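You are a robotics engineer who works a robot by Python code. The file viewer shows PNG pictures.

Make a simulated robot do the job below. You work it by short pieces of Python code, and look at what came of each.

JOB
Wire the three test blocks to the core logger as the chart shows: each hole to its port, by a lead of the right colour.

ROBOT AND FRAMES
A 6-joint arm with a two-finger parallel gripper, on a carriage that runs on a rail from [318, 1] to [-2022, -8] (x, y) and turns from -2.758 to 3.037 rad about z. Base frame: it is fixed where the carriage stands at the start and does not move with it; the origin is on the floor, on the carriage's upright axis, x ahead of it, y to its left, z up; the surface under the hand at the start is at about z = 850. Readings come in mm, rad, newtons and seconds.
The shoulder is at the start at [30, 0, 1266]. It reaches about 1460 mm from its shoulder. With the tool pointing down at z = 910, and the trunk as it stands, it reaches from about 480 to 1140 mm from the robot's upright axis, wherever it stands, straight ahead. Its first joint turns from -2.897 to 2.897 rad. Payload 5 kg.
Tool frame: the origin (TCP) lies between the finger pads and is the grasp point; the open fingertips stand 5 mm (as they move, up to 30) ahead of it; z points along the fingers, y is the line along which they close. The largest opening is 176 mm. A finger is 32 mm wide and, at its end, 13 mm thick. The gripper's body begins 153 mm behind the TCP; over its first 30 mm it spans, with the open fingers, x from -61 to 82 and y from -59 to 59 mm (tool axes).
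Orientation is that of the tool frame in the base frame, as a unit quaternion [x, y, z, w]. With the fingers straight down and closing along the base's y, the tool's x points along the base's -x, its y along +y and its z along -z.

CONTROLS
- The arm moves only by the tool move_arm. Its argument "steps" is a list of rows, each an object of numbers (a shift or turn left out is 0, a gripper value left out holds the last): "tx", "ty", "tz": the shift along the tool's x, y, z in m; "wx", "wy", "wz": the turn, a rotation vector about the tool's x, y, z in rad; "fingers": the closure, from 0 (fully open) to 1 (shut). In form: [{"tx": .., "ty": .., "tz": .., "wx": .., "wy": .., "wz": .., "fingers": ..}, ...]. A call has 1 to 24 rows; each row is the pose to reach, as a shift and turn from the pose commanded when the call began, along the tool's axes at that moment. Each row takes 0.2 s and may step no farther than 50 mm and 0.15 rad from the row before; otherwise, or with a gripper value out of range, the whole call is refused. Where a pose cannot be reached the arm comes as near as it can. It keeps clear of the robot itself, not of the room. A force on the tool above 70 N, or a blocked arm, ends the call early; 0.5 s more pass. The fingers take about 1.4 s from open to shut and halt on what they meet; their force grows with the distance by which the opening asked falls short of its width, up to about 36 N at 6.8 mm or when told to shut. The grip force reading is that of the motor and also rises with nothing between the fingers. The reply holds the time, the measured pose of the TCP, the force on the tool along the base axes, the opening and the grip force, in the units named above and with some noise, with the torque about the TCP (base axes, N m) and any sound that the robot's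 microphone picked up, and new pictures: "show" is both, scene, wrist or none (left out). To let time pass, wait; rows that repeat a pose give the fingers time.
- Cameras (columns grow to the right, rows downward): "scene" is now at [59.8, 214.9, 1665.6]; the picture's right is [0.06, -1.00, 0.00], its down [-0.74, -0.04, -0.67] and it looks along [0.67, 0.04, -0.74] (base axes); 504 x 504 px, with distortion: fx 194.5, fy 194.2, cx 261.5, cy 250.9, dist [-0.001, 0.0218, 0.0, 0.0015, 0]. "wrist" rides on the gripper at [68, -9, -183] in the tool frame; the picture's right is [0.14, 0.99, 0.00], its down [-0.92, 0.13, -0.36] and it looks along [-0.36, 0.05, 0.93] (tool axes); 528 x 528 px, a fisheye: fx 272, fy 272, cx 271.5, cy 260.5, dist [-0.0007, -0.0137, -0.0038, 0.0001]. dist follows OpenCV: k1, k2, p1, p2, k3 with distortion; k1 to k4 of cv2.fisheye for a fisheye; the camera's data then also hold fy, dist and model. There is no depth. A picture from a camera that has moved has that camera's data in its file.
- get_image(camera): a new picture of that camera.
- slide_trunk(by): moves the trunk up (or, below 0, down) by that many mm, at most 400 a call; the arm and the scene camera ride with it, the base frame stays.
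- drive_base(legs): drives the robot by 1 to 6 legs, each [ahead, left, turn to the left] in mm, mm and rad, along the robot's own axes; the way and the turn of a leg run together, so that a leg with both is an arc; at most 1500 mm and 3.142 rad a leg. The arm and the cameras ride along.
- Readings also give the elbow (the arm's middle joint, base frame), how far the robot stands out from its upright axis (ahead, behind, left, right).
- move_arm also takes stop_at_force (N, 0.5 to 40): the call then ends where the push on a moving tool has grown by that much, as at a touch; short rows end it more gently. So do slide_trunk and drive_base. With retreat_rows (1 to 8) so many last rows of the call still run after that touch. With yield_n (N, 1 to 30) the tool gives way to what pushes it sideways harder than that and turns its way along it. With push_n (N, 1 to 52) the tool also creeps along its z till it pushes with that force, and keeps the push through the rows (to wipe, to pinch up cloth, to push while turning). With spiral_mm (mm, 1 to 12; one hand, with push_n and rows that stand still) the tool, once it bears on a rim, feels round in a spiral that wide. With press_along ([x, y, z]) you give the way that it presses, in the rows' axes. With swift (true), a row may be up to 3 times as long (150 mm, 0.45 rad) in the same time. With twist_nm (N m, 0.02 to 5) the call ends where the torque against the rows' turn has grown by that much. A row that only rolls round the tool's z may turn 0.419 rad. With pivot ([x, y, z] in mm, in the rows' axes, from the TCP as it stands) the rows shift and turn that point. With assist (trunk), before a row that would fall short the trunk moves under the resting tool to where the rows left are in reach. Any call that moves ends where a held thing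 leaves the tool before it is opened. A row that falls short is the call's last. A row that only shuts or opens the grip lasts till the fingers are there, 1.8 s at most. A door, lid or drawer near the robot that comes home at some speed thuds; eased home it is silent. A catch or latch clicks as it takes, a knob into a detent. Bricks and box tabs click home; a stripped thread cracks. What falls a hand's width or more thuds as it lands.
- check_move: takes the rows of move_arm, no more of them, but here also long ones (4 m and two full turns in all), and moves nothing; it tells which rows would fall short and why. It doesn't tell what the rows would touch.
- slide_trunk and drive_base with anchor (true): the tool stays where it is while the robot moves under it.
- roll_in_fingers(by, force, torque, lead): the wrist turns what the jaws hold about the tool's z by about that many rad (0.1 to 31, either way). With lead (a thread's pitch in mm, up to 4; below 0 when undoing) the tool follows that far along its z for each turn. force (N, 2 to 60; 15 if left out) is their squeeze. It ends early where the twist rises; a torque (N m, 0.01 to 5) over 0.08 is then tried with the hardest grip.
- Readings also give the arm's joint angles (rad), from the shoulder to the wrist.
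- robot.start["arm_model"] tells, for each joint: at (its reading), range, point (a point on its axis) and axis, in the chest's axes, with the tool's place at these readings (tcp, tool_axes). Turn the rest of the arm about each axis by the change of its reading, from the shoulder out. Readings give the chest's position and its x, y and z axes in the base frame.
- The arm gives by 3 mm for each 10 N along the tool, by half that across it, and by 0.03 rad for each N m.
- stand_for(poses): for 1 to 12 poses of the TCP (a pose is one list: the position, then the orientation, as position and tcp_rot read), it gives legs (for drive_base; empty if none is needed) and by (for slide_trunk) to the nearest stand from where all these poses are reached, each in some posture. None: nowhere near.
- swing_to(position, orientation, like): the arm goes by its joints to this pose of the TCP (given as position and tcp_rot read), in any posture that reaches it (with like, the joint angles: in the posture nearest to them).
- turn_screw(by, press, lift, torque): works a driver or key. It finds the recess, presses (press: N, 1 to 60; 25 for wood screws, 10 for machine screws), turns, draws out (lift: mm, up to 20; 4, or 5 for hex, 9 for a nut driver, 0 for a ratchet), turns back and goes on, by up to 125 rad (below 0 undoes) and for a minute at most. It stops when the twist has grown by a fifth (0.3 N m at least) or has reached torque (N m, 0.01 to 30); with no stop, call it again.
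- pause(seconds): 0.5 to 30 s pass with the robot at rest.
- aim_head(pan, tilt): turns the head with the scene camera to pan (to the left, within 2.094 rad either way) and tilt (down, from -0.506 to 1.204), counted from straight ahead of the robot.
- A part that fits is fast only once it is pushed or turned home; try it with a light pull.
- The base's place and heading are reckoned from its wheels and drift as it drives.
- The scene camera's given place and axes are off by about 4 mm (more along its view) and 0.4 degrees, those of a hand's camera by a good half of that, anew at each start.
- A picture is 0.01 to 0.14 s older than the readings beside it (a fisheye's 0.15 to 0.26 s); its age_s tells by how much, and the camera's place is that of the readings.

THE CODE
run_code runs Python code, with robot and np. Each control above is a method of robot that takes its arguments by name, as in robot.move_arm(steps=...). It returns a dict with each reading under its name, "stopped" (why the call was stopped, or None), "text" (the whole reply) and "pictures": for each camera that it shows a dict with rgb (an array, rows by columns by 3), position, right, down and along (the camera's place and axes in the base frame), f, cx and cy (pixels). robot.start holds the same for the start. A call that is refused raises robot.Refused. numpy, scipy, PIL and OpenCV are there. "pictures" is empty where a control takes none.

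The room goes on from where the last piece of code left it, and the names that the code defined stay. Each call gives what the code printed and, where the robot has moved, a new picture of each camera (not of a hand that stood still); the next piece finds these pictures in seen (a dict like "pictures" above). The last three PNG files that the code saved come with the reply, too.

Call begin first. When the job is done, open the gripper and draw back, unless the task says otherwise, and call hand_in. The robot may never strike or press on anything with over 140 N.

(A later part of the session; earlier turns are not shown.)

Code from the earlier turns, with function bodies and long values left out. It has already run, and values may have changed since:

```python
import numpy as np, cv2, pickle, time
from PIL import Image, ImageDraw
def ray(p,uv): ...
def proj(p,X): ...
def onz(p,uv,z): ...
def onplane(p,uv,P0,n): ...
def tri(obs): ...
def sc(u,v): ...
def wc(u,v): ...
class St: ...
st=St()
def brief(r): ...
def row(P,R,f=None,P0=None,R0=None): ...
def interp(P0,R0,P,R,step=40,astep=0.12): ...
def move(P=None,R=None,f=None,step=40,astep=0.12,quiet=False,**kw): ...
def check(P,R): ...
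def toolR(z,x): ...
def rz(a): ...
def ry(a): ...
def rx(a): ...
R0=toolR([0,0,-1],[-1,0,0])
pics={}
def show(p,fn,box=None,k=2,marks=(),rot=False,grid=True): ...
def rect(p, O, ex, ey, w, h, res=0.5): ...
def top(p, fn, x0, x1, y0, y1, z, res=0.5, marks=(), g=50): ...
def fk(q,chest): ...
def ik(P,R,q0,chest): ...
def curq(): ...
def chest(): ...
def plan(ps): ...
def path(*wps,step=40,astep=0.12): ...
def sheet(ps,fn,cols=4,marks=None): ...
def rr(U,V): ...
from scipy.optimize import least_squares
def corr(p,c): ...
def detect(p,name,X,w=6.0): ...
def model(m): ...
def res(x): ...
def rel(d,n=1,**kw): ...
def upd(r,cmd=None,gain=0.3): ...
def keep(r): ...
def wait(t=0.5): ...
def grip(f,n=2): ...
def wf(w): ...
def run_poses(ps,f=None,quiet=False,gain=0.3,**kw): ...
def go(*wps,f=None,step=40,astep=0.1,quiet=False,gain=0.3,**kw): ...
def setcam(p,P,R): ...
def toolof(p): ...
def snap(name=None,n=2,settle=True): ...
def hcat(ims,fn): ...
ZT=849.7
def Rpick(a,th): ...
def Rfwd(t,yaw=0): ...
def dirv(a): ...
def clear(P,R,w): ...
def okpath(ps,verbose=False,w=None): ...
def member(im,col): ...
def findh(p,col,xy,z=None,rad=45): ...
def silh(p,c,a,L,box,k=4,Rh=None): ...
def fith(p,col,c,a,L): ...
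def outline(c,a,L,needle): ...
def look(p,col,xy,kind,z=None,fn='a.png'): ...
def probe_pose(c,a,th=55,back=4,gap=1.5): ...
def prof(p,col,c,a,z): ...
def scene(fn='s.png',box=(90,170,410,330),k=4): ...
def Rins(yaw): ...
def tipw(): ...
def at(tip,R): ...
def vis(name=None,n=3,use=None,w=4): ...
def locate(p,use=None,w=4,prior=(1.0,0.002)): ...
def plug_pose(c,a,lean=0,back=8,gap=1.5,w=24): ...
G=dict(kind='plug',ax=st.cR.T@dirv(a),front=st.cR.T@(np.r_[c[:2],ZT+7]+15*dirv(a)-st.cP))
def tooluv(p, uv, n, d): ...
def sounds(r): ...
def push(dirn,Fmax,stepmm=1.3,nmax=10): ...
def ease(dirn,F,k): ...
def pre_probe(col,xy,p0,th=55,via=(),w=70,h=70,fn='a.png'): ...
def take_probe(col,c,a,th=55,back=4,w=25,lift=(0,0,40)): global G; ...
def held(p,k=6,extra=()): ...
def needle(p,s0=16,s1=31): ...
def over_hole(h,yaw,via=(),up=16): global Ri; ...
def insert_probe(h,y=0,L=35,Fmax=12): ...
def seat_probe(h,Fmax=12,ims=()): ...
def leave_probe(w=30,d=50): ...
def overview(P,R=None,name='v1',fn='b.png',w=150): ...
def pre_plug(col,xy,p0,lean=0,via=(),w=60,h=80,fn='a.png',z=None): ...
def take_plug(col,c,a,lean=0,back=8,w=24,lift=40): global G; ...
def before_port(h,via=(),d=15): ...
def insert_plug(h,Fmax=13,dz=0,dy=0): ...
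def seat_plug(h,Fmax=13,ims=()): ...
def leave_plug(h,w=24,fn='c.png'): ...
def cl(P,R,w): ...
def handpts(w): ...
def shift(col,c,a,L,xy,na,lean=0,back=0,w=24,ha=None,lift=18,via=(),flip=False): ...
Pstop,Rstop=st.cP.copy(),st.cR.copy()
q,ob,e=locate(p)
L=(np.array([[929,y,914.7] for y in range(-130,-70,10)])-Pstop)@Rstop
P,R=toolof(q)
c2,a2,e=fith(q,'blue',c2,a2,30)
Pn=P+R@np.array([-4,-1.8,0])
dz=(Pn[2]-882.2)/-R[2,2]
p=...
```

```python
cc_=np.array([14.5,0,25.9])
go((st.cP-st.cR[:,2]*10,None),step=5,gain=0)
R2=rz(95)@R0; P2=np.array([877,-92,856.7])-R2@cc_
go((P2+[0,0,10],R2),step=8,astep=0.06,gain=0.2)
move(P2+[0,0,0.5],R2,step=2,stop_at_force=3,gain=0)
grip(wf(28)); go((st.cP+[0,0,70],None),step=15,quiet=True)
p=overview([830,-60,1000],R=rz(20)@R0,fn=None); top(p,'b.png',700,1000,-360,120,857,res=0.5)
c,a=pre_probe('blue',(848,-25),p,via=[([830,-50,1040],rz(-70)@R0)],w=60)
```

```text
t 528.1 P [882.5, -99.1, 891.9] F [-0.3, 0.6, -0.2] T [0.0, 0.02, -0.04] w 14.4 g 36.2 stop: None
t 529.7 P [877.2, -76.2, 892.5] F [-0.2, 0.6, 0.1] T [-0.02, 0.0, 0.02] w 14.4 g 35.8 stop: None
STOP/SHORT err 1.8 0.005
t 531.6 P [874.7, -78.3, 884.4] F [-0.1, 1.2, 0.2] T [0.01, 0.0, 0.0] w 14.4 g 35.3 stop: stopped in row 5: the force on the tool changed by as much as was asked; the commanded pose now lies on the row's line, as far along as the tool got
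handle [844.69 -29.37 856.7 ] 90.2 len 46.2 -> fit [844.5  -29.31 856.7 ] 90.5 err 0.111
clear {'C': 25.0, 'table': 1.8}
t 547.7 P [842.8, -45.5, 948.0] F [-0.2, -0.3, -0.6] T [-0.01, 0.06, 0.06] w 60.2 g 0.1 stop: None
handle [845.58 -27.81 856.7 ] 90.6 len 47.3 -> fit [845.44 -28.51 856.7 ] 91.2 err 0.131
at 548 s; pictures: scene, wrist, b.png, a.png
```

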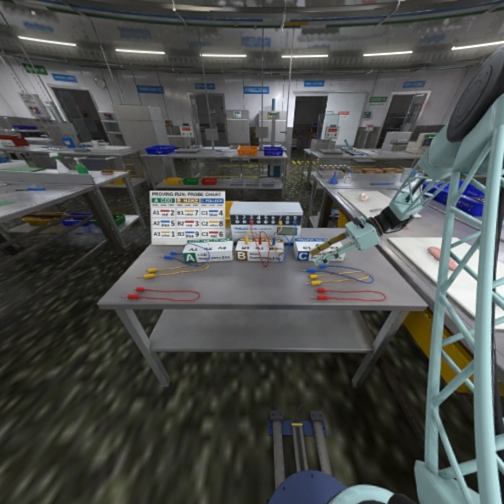

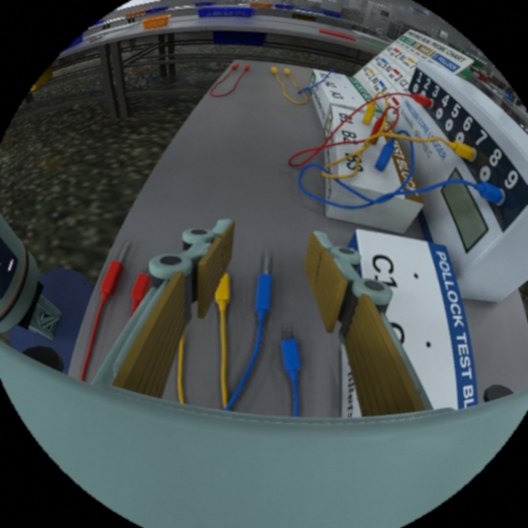

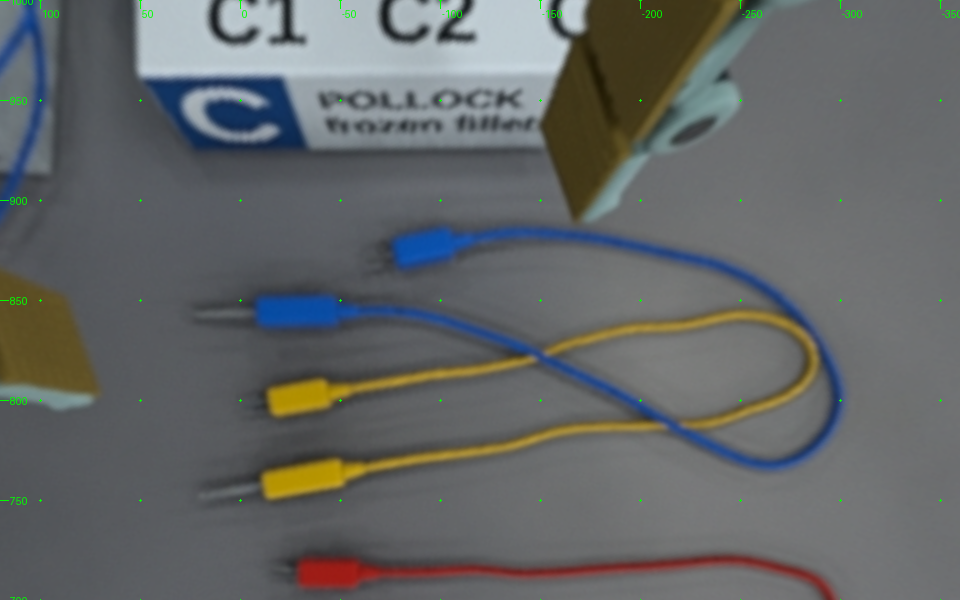

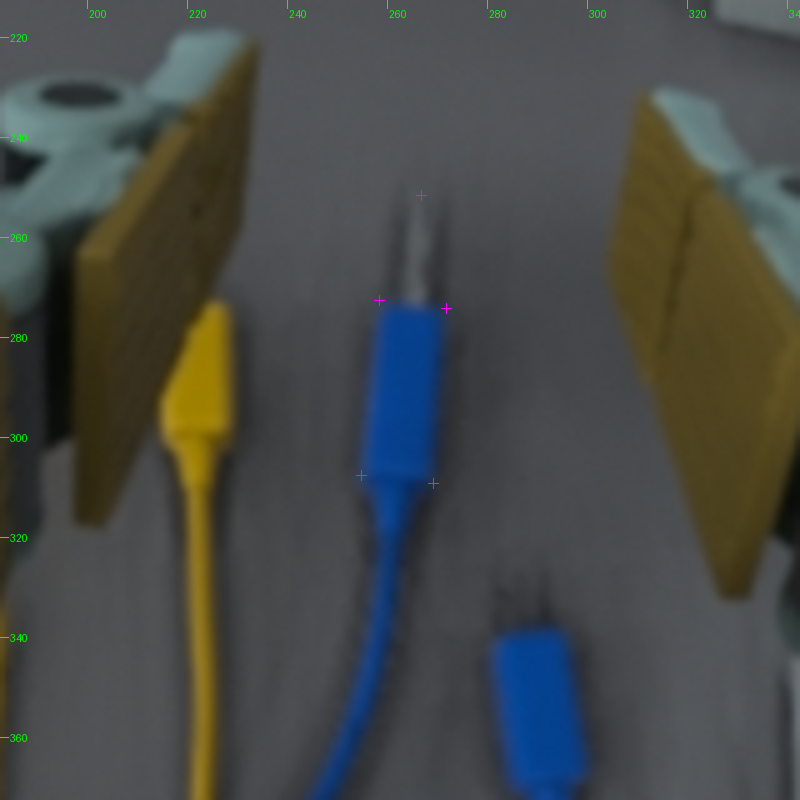

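```python
take_probe('blue',c,a,lift=(0,0,60))
Image.open('a.png').save('b.png')
y,L=over_hole('C1',-28,via=[at([850,-10,970],Rpick(90,30)),at([900,-40,965],rz(-60)@R0),at([950,-40,950],Rins(-28))],up=13)
scene();
```

```text
refit [844.39 -30.14 856.7 ] 91.36724849244541 0.14027111055048525
t 552.9 P [844.8, -46.4, 879.9] F [-0.5, -0.3, 2.2] T [0.07, 0.01, 0.01] w 24.6 g 0.1 stop: None
t 554.3 P [844.9, -46.5, 879.9] F [-0.2, 0.3, -0.7] T [-0.03, 0.0, 0.0] w 13.8 g 35.1 stop: None
{'kind': 'probe', 'col': 'blue', 'ax': array([0.57, 0.  , 0.82]), 'front': array([ 2.11,  0.  , 44.42]), 'tip': array([22.18,  0.  , 73.09])}
t 556.5 P [844.3, -46.8, 941.7] F [-0.1, -0.3, -0.8] T [-0.06, -0.03, -0.02] w 13.8 g 35.9 stop: None
t 563.8 P [965.9, -10.4, 998.5] F [-0.3, 0.7, 0.1] T [-0.03, -0.09, -0.01] w 13.8 g 35.7 stop: None
vis ['C1', 'C2', 'C3', 'p5', 'p6', 'p8'] res 0.04 d [ 0.04 -0.45 -0.89]
needle y 0.27 len 38.2 [2.11 3.5  0.61 0.17 0.23 0.27 0.27 0.29 0.25 0.21] [20. 12. 22. 54. 67. 65. 60. 59. 58. 57.]
at 564 s; pictures: scene, wrist, b.png, a.png, s.png
```

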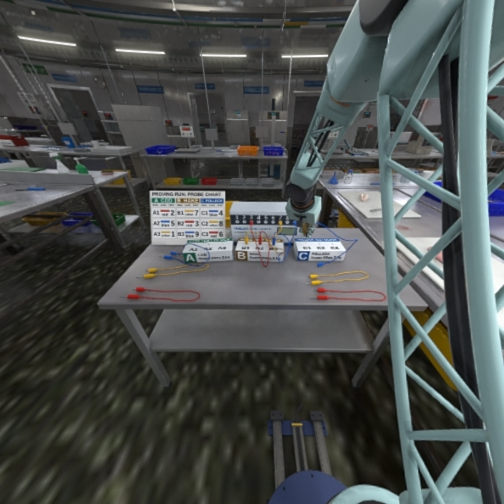

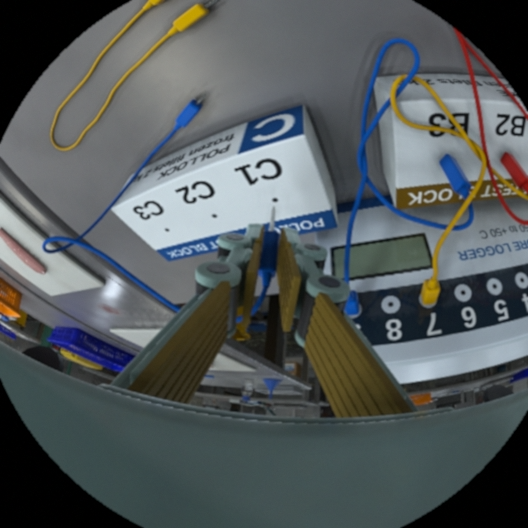

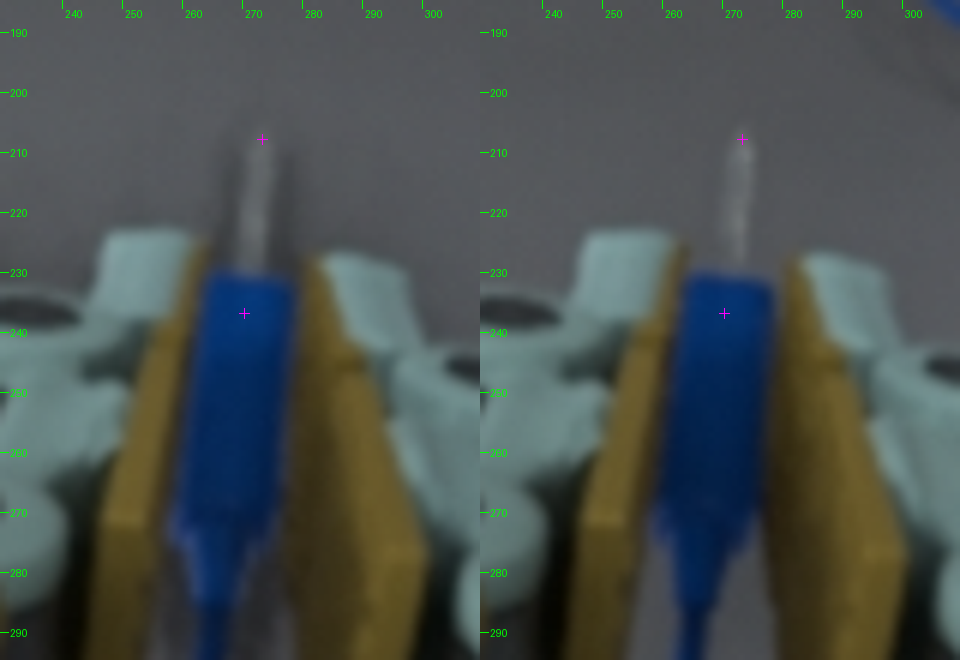

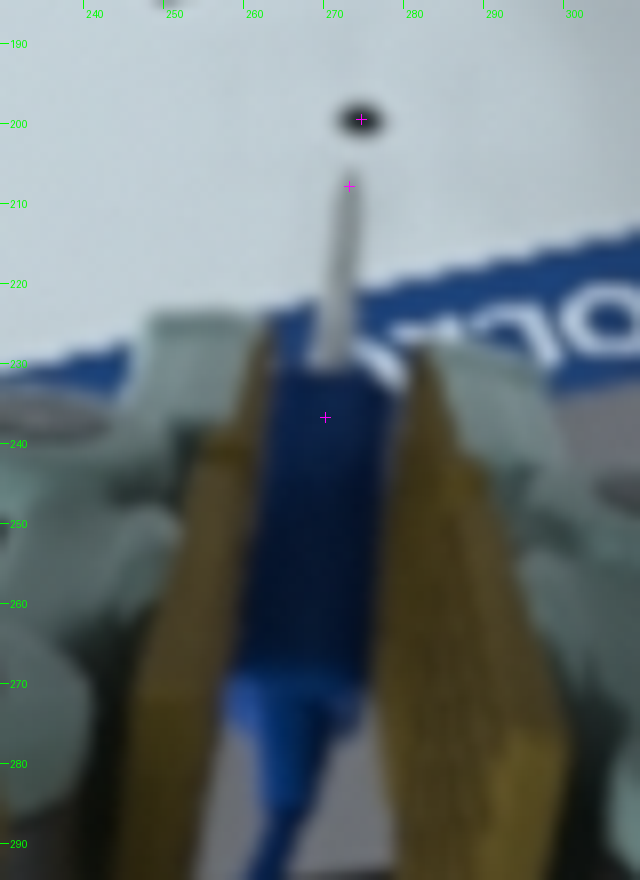

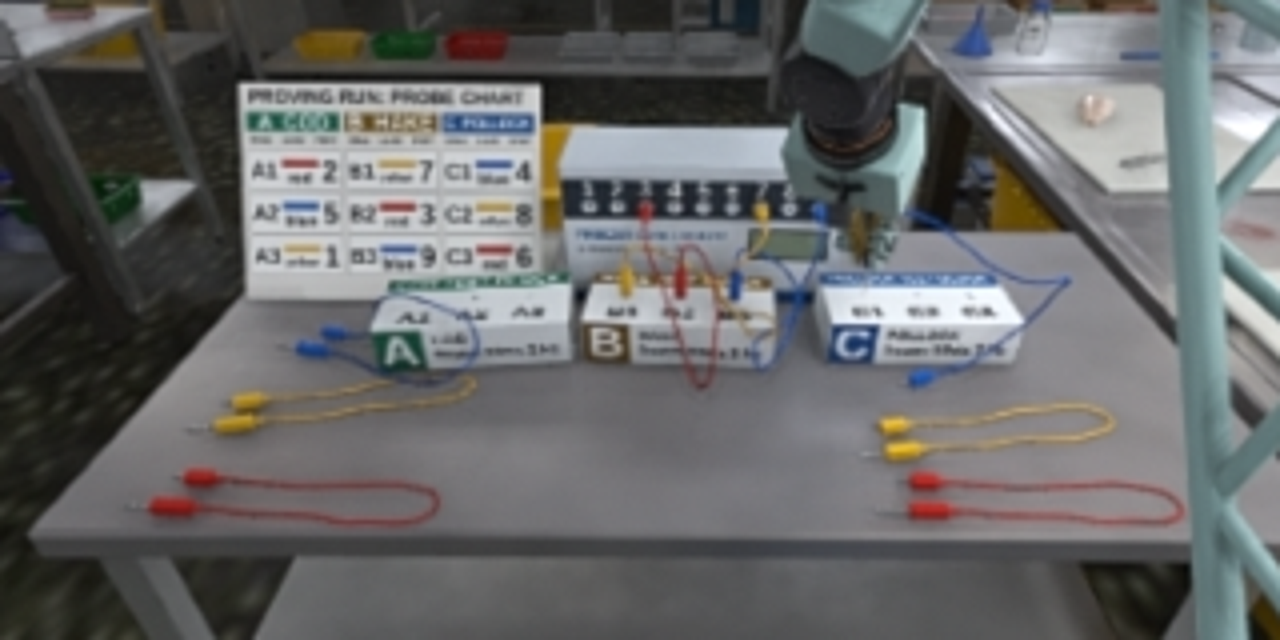

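```python
def regrip_model(L,up=0.0):
    u=np.array([G['ax'][2],0,-G['ax'][0]])
    G['front']=G['front']+up*u+(L-34.7-0.87*up)*G['ax']
regrip_model(L,0.8)
insert_probe('C1',y,34.7)
leave_probe(w=28)
p=overview([850,-100,1060])
scene();
```

```text
vis ['C2', 'C3', 'p5', 'p6', 'p8'] res 0.02 d [0.13 0.19 1.05]
tip-hole [0.22 0.23 8.07]
vis ['C2', 'C3', 'p6', 'p8'] res 0.03 d [ 0.78 -0.18 -0.37]
tip-hole [ 0.82 -0.18 -8.36] [2.7, 0.5, 0.0]
  push 1.3 [ 4.3 -0.1  6.1] [967.4, -11.7, 957.5] []
  push 2.6 [3.9 0.7 5.8] [968.2, -11.5, 956.4] []
  push 3.9 [2.3 0.7 6.2] [968.4, -10.2, 954.5] ['heard: snap']
  push 5.2 [3.2 0.6 7.4] [968.9, -10.1, 953.1] []
  push 6.5 [ 1.1 -0.7  9.5] [968.9, -10.1, 953.1] []
  push 7.8 [ 1.6 -0.3 12.8] [968.9, -10.0, 953.1] []
seated tip-hole [  0.84  -0.04 -36.09] 2
  eased [3.8, 0.3, 8.0] []
at 590 s; pictures: scene, wrist, a.png, b.png, s.png
```

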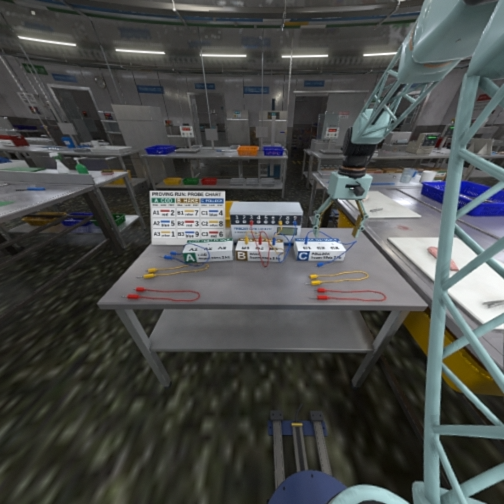

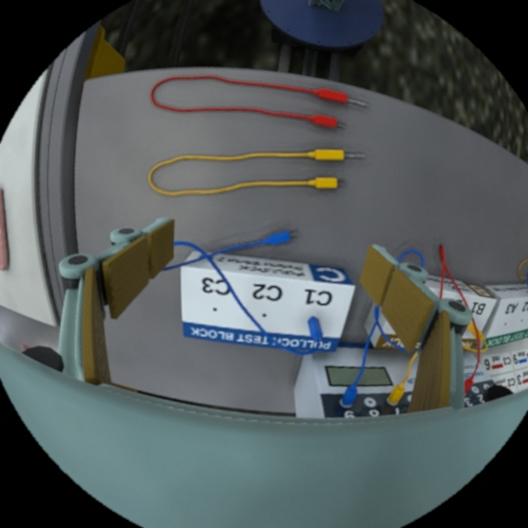

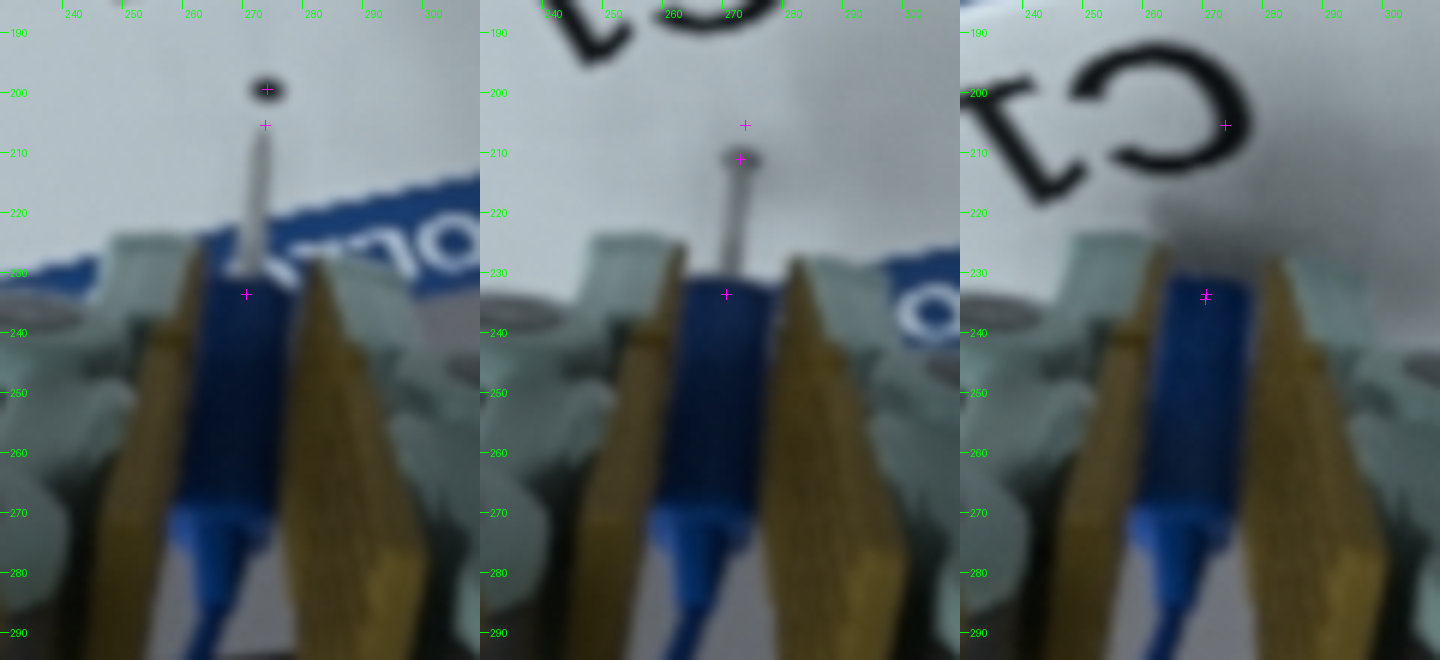

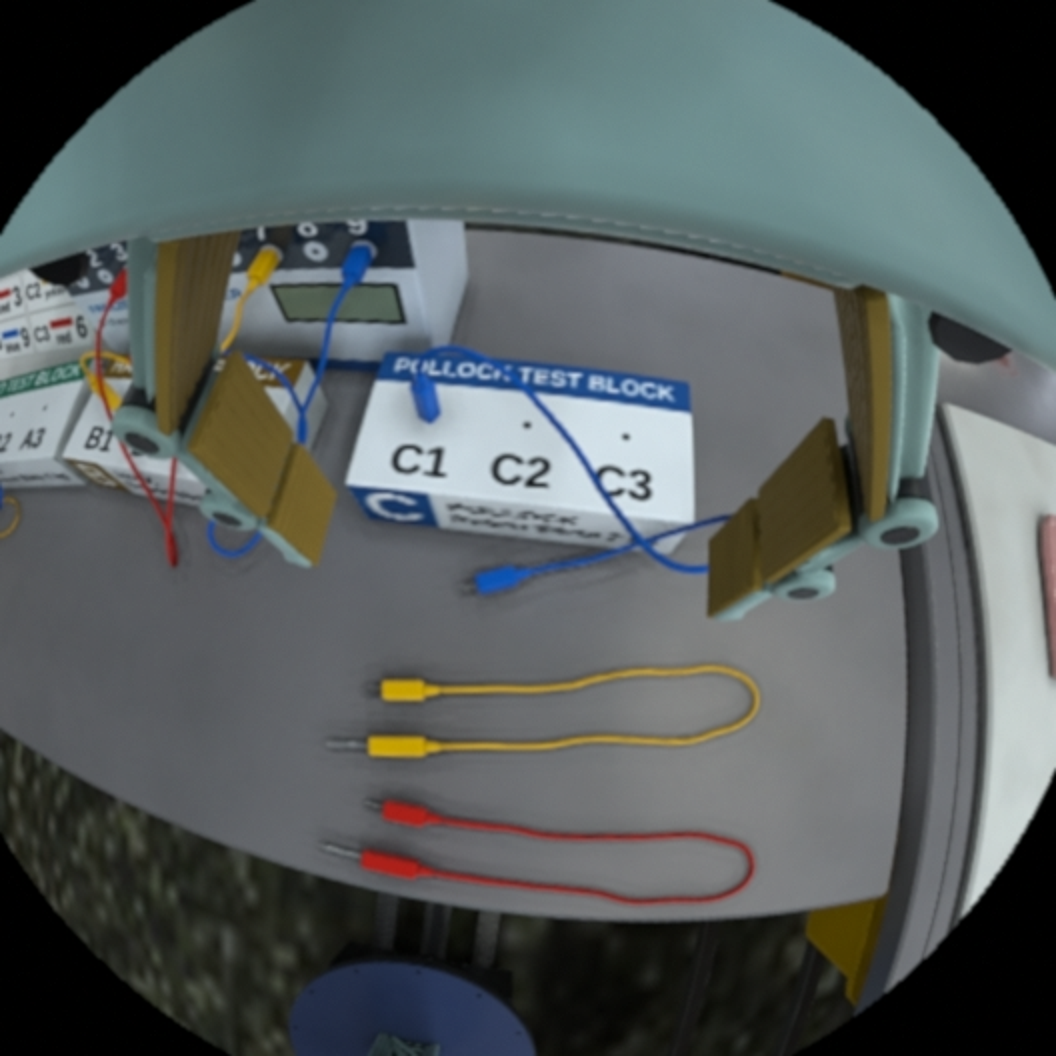

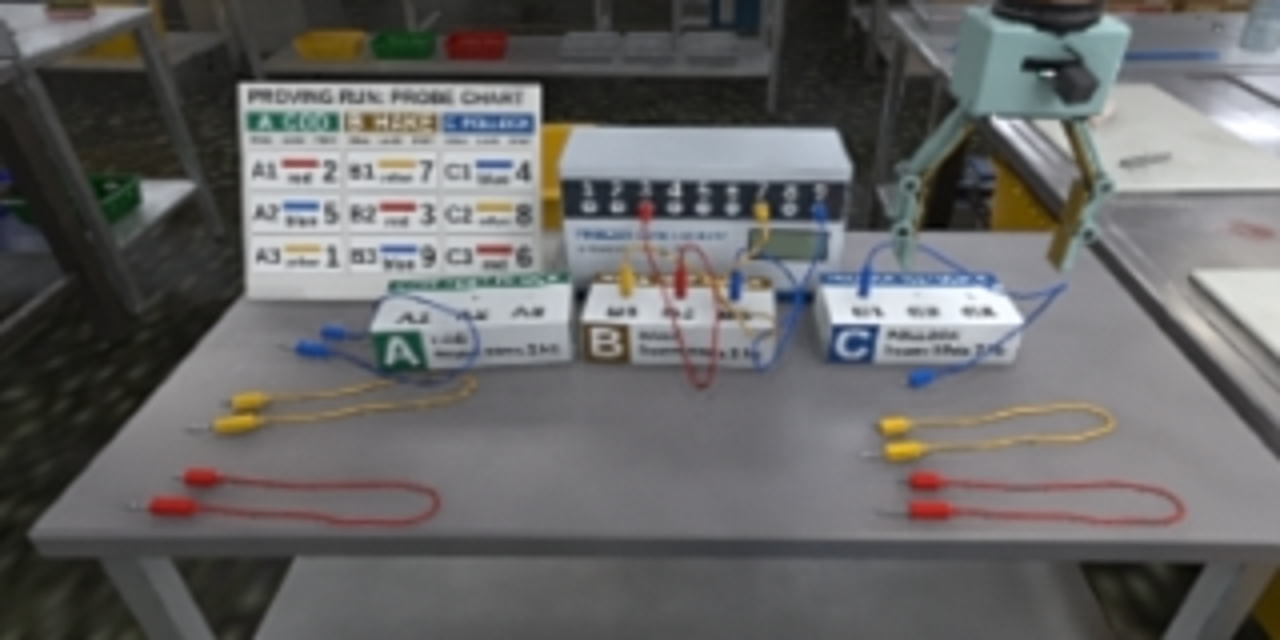

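```python
def fit6(ps,col,c,a,L,pitch=0,roll=0):
    D=[]
    for p in ps:
        u=proj(p,c); box=[int(u[0])-50,int(u[1])-50,int(u[0])+50,int(u[1])+50]
        D.append((p,box,member(p['rgb'][box[1]:box[3],box[0]:box[2]],col)))
    x=np.r_[c,a,pitch,roll]; Rf=lambda x: rz(x[3])@ry(x[4])@rx(x[5])
    for it in range(3):
        Ws=[cv2.dilate((silh(p,x[:3],0,L,box,Rh=Rf(x))>0.3).astype(np.uint8),np.ones((7,7)))>0 for p,box,M in D]
        def f(d):
            y=x+(d-10)*[1,1,1,2,2,4]
            return np.concatenate([(silh(p,y[:3],0,L,box,Rh=Rf(y))-M)[W] for (p,box,M),W in zip(D,Ws)])
        s=least_squares(f,np.full(6,10.),diff_step=0.03); x=x+(s.x-10)*[1,1,1,2,2,4]
    print('fit6',x,'err %.3f'%np.sqrt((s.fun**2).mean()),'(pitch + = nose down)'); return x
c,a=look(p,'blue',(880,-92),'plug',fn=None)
go(([870,-70,960],Rfwd(35,20)),f=wf(110)); go(([865,-80,920],Rfwd(35,20)))
p1=snap('m1',3); u=proj(p1,c); i1=show(p1,None,box=(u[0]-60,u[1]-60,u[0]+60,u[1]+60),k=6)
go(([860,-70,1000],rz(40)@R0),f=wf(60))
c,a=pre_plug('blue',c[:2],p,fn='b.png')
x=fit6([p1,pics['g1'],p],'blue',c,a,30); i1.save('a.png')
```

```text
handle [894.93 -82.88 856.7 ] 112.3 len 36.6 -> fit [894.24 -81.82 856.7 ] 112.3 err 0.108
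t 592.5 P [868.5, -70.9, 959.2] F [0.8, -0.2, -0.9] T [0.02, 0.04, 0.02] w 110.2 g 0.1 stop: None
t 593.4 P [865.9, -81.8, 920.3] F [-0.1, -0.6, -0.8] T [0.02, 0.02, -0.02] w 110.2 g 0.0 stop: None
t 596.2 P [859.7, -69.1, 998.7] F [-0.1, 0.6, 0.1] T [-0.08, 0.01, 0.0] w 59.8 g 0.0 stop: None
handle [894.96 -83.01 856.7 ] 112.4 len 37.0 -> fit [894.26 -81.82 856.7 ] 112.1 err 0.108
clear {'C': -11.7, 'table': 1.9}
t 599.7 P [897.1, -88.6, 959.3] F [0.3, 0.3, 0.4] T [0.0, 0.03, -0.02] w 59.8 g 0.2 stop: None
handle [892.24 -83.4  856.7 ] 112.8 len 35.6 -> fit [892.6  -83.81 856.7 ] 112.7 err 0.136
fit6 [892.68 -82.4  856.71 111.75   1.85  -3.65] err 0.174 (pitch + = nose down)
at 600 s; pictures: scene, wrist, b.png, a.png
```

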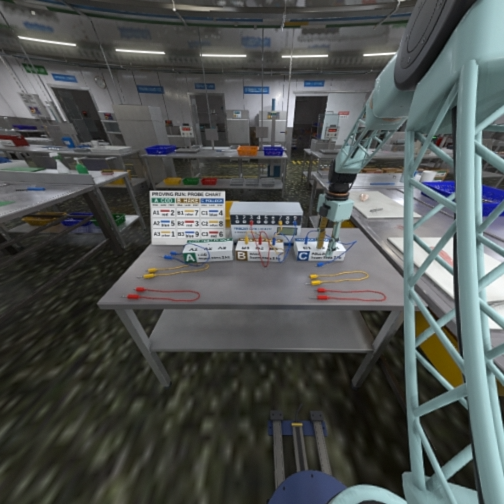

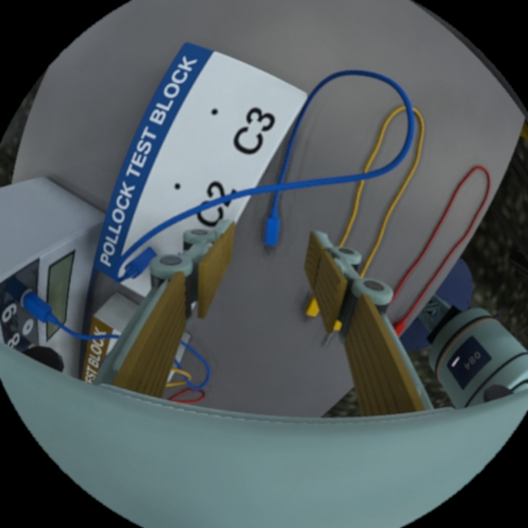

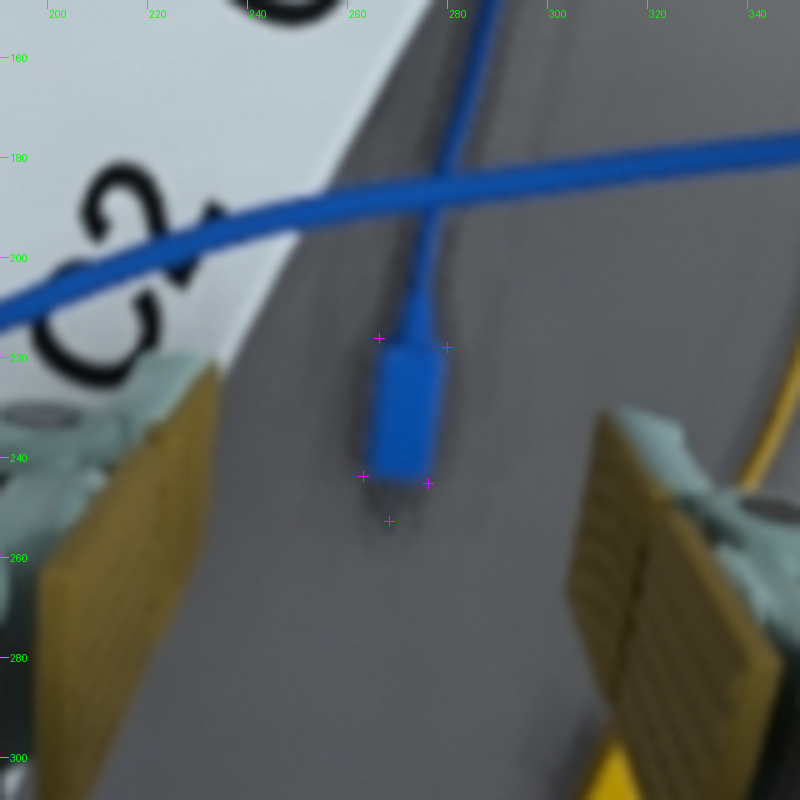

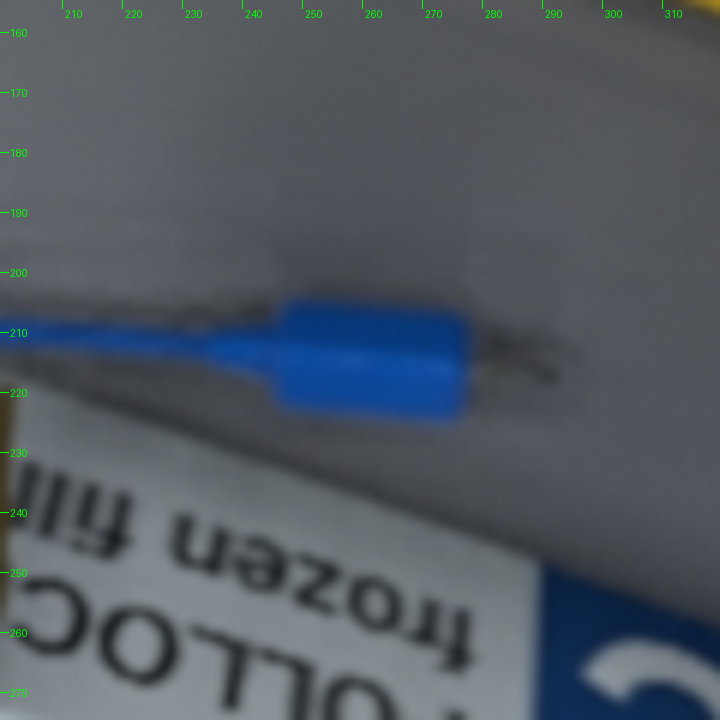

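```python
def shift(col,c,a,L,xy,na,lean=0,back=0,w=24,ha=None,lift=18,via=(),side=0,mid=()):
    ha=a if ha is None else ha
    def pose(c,a):
        P,R=plug_pose(c,ha,lean,0,w=w); return P-back*dirv(a)+side*R[:,1],R
    P,R=pose(c,a); print('clear',cl(P,R,w))
    go(*via,(P-R[:,2]*85,R),f=wf(40),quiet=True)
    p=vis('s1'); c,a,e=fith(p,col,c,a,L); print('refit',c,a,e)
    P,R=pose(c,a); grip(wf(w))
    go((P-R[:,2]*60,R),quiet=True,gain=0.1); go((P-R[:,2]*15,R),step=6,stop_at_force=4,quiet=True,gain=0.1)
    p=vis('s2'); c,a,e=fith(p,col,c,a,L); print('refit',c,a,e); P,R=pose(c,a); i1=show(p,None,box=(200,180,340,330),k=4)
    go((P-R[:,2]*13,R),quiet=True,gain=0)
    move(P,R,step=3,stop_at_force=4,gain=0)
    if not st.ok: i1.save('a.png'); raise RuntimeError('touched')
    brief(grip(1.0,3))
    if not 11<st.r['gripper_width']<18: i1.save('a.png'); raise RuntimeError('grip')
    cc_=st.cR.T@(c-st.cP); cc_[1]=0
    R2=rz(na)@R0; P2=np.r_[xy,ZT+7]-R2@cc_
    go((P-R[:,2]*lift,R),step=6,quiet=True,gain=0)
    go(*mid,(P2+[0,0,lift],R2),step=12,astep=0.06,quiet=True,gain=0.2)
    move(P2+[0,0,0.5],R2,step=3,stop_at_force=3,gain=0)
    grip(wf(28)); go((st.cP+[0,0,70],R2),step=15,quiet=True); grip(wf(60))
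    p=snap('s3',2); hcat([i1,show(p,None,box=(140,100,400,400),k=3)],'a.png'); return p
p=shift('blue',c,a,30,(852,-20),100,lean=-8,back=-11,w=23,ha=a-5,lift=12,side=-1.2)
```

```text
clear {'C': 1.5, 'table': 1.4}
vis ['C3', 'p8'] res 0.00 d [-0.24 -0.22  0.37]
refit [891.83 -82.91 856.7 ] 112.11846589950316 0.12585416547775874
vis rejected
vis ['C3'] res 0.00 d [0.31 0.94 0.14]
refit [891.35 -83.81 856.7 ] 111.95888589769234 0.13191498566381482
STOP/SHORT err 2.0 0.004
t 608.0 P [886.5, -74.5, 880.2] F [-1.1, 0.0, -0.2] T [0.01, 0.03, 0.02] w 22.6 g 0.0 stop: stopped in row 5: the force on the tool changed by as much as was asked; the commanded pose now lies on the row's line, as far along as the tool got
Traceback (most recent call last):
  File "code54", line 24, in <module>
    p=shift('blue',c,a,30,(852,-20),100,lean=-8,back=-11,w=23,ha=a-5,lift=12,side=-1.2)
  File "code54", line 14, in shift
    if not st.ok: i1.save('a.png'); raise RuntimeError('touched')
                                    ^^^^^^^^^^^^^^^^^^^^^^^^^^^^^
RuntimeError: touched
at 608 s; pictures: scene, wrist, a.png
```

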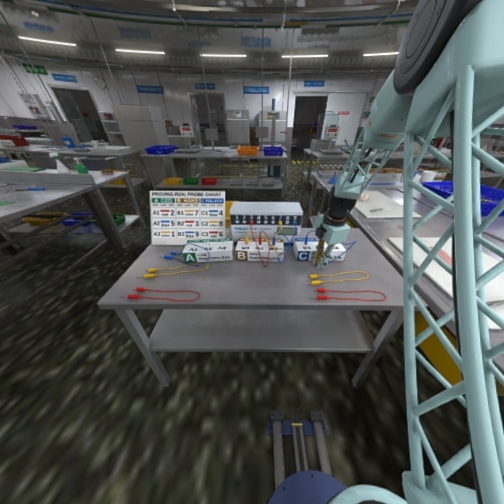

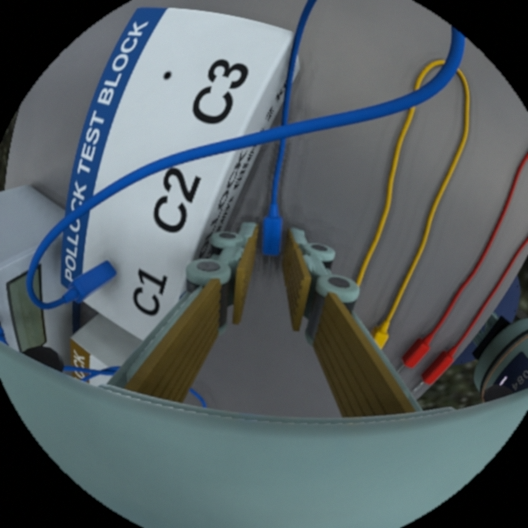

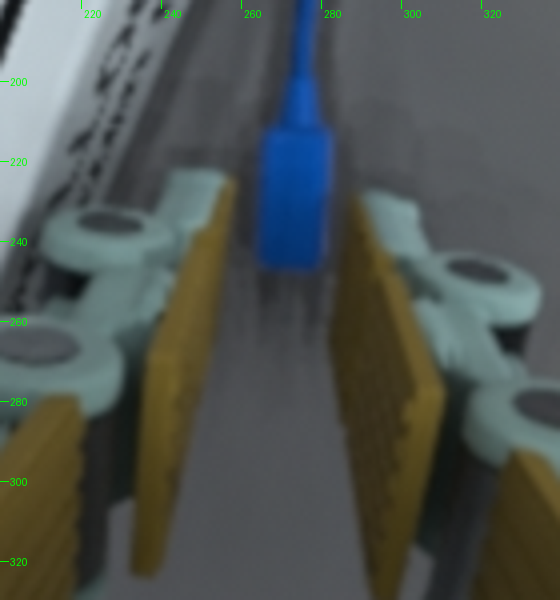

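```python
go((st.cP-st.cR[:,2]*1.2,None),gain=0)
brief(grip(1.0,3))
cc_=np.array([10.5,0,24.5]); R2=rz(100)@R0; P2=np.array([850,-15,ZT+7])-R2@cc_
go((st.cP-st.cR[:,2]*12,None),step=6,quiet=True,gain=0)
go((P2+[0,0,12],R2),step=10,astep=0.06,quiet=True,gain=0.2)
move(P2+[0,0,0.5],R2,step=3,stop_at_force=3,gain=0)
grip(wf(28)); go((st.cP+[0,0,70],R2),step=15,quiet=True); grip(wf(60))
p=snap('s3',2); c,a=look(p,'blue',(850,-15),'plug')
scene();
```

```text
t 608.4 P [885.9, -73.4, 882.2] F [0.2, 0.0, -0.4] T [0.0, -0.02, 0.01] w 22.6 g 0.1 stop: None
t 609.5 P [886.0, -73.6, 882.3] F [0.1, -0.1, 1.4] T [0.03, -0.03, 0.03] w 14.0 g 36.0 stop: None
STOP/SHORT err 1.8 0.006
t 614.2 P [846.7, -5.0, 882.6] F [-0.7, -0.6, 0.2] T [0.0, 0.0, 0.01] w 14.0 g 36.0 stop: stopped in row 4: the force on the tool changed by as much as was asked; the commanded pose now lies on the row's line, as far along as the tool got
handle [847.9  -13.84 856.7 ] 122.6 len 35.2 -> fit [847.94 -14.16 856.7 ] 123.4 err 0.136
at 618 s; pictures: scene, wrist, a.png, s.png
```

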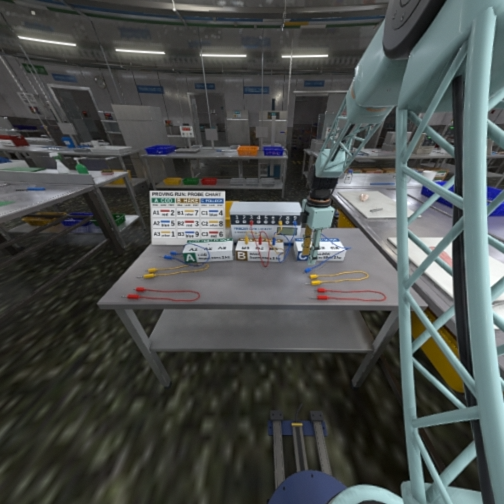

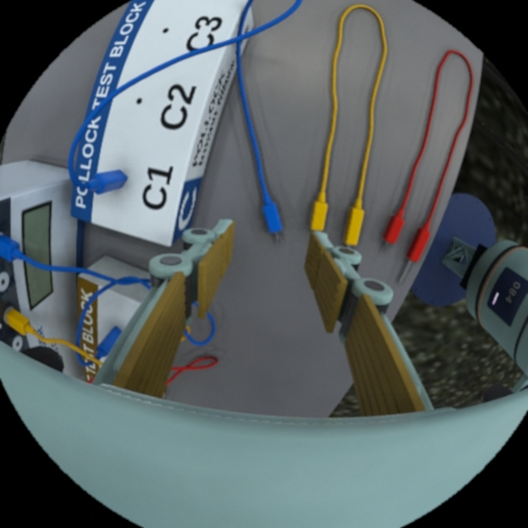

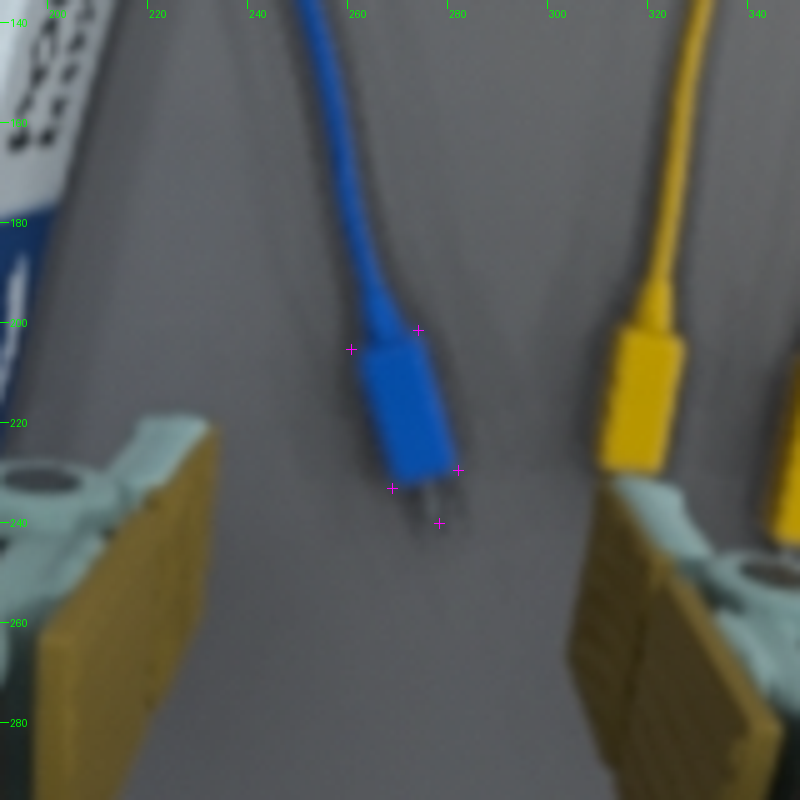

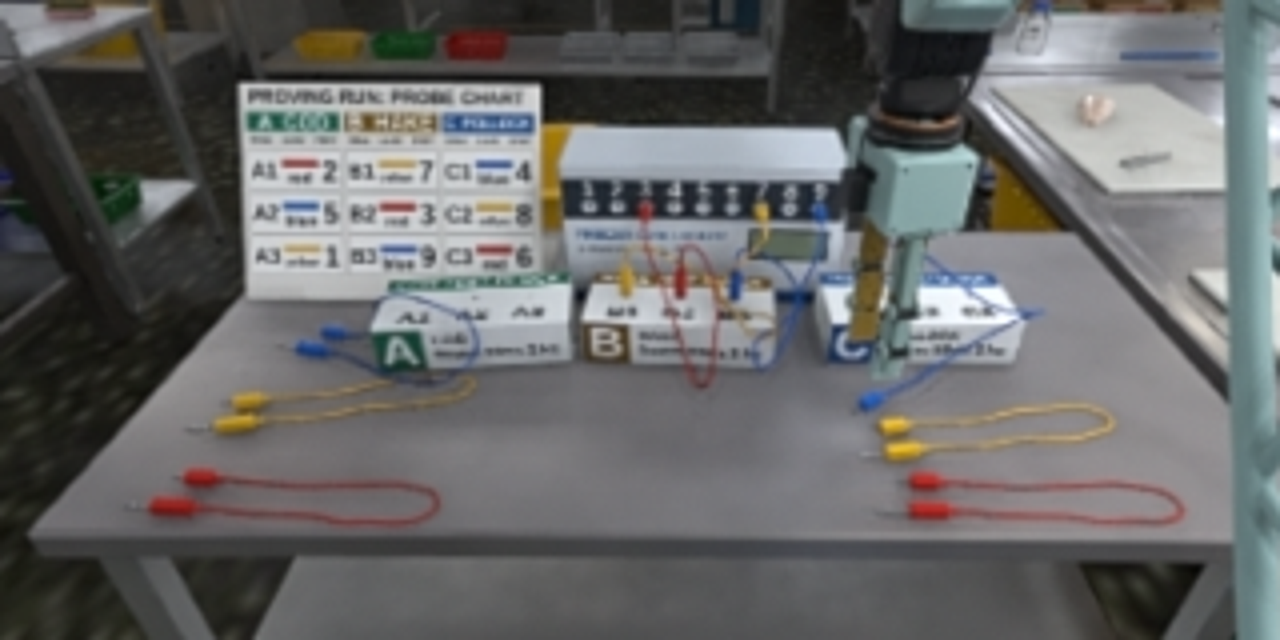

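```python
p0=p
go(([835,-10,1000],Rfwd(30,35)),f=wf(110)); go(([830,-20,930],Rfwd(30,35)))
p1=snap('m1',3); u=proj(p1,c); i1=show(p1,None,box=(u[0]-60,u[1]-60,u[0]+60,u[1]+60),k=6); i1.save('b.png')
go(([830,-10,1000],rz(60)@R0),f=wf(60))
c,a=pre_plug('blue',c[:2],p0,fn=None)
x=fit6([p1,pics['g1'],p0],'blue',c,a,30)
assert abs(x[4])<4 and abs(x[2]-856.7)<1.5
take_plug('blue',c,a)
go(at([860,40,960],rz(105)@R0),at([880,150,1010],rz(70)@R0),step=25)
scene();
```

```text
t 620.9 P [837.0, -10.9, 998.7] F [0.5, -1.2, -0.5] T [0.0, 0.09, 0.02] w 109.8 g 0.1 stop: None
t 622.0 P [828.7, -18.3, 930.3] F [-0.7, -0.6, -0.8] T [0.01, -0.05, 0.0] w 110.5 g 0.0 stop: None
t 624.3 P [828.8, -9.9, 999.9] F [-0.3, 0.1, 0.2] T [0.06, -0.03, 0.04] w 59.4 g 0.2 stop: None
handle [847.85 -13.76 856.7 ] 122.7 len 35.2 -> fit [847.93 -14.15 856.7 ] 123.4 err 0.136
clear {'C': 32.8, 'table': 1.9}
t 627.6 P [853.0, -20.3, 958.4] F [0.3, 0.7, -0.3] T [-0.03, 0.0, -0.04] w 59.4 g 0.1 stop: None
handle [846.31 -13.16 856.7 ] 123.6 len 35.8 -> fit [846.72 -13.47 856.7 ] 123.3 err 0.147
fit6 [847.53 -14.1  856.68 123.28  -0.11   0.02] err 0.155 (pitch + = nose down)
refit [846.87 -13.18 856.7 ] 123.10567653855026 0.1372103100745203
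t 633.9 P [852.5, -19.5, 878.5] F [-0.4, 0.0, -0.4] T [-0.01, -0.04, -0.03] w 23.4 g 0.0 stop: None
vis rejected
vis [] res 0.00 d [ 0.  0. -0.]
t 635.5 P [852.5, -19.5, 878.6] F [0.4, -0.6, 0.8] T [-0.02, 0.03, -0.02] w 14.0 g 35.9 stop: None
[-22.5   -0.41  22.3 ]
t 637.3 P [852.4, -18.1, 918.8] F [0.7, -0.7, -0.4] T [0.0, 0.09, 0.01] w 14.0 g 35.3 stop: None
t 640.4 P [865.9, 114.1, 1032.6] F [-0.1, 0.4, 0.3] T [0.02, 0.0, 0.01] w 14.0 g 35.3 stop: None
at 641 s; pictures: scene, wrist, b.png, a.png, s.png
```

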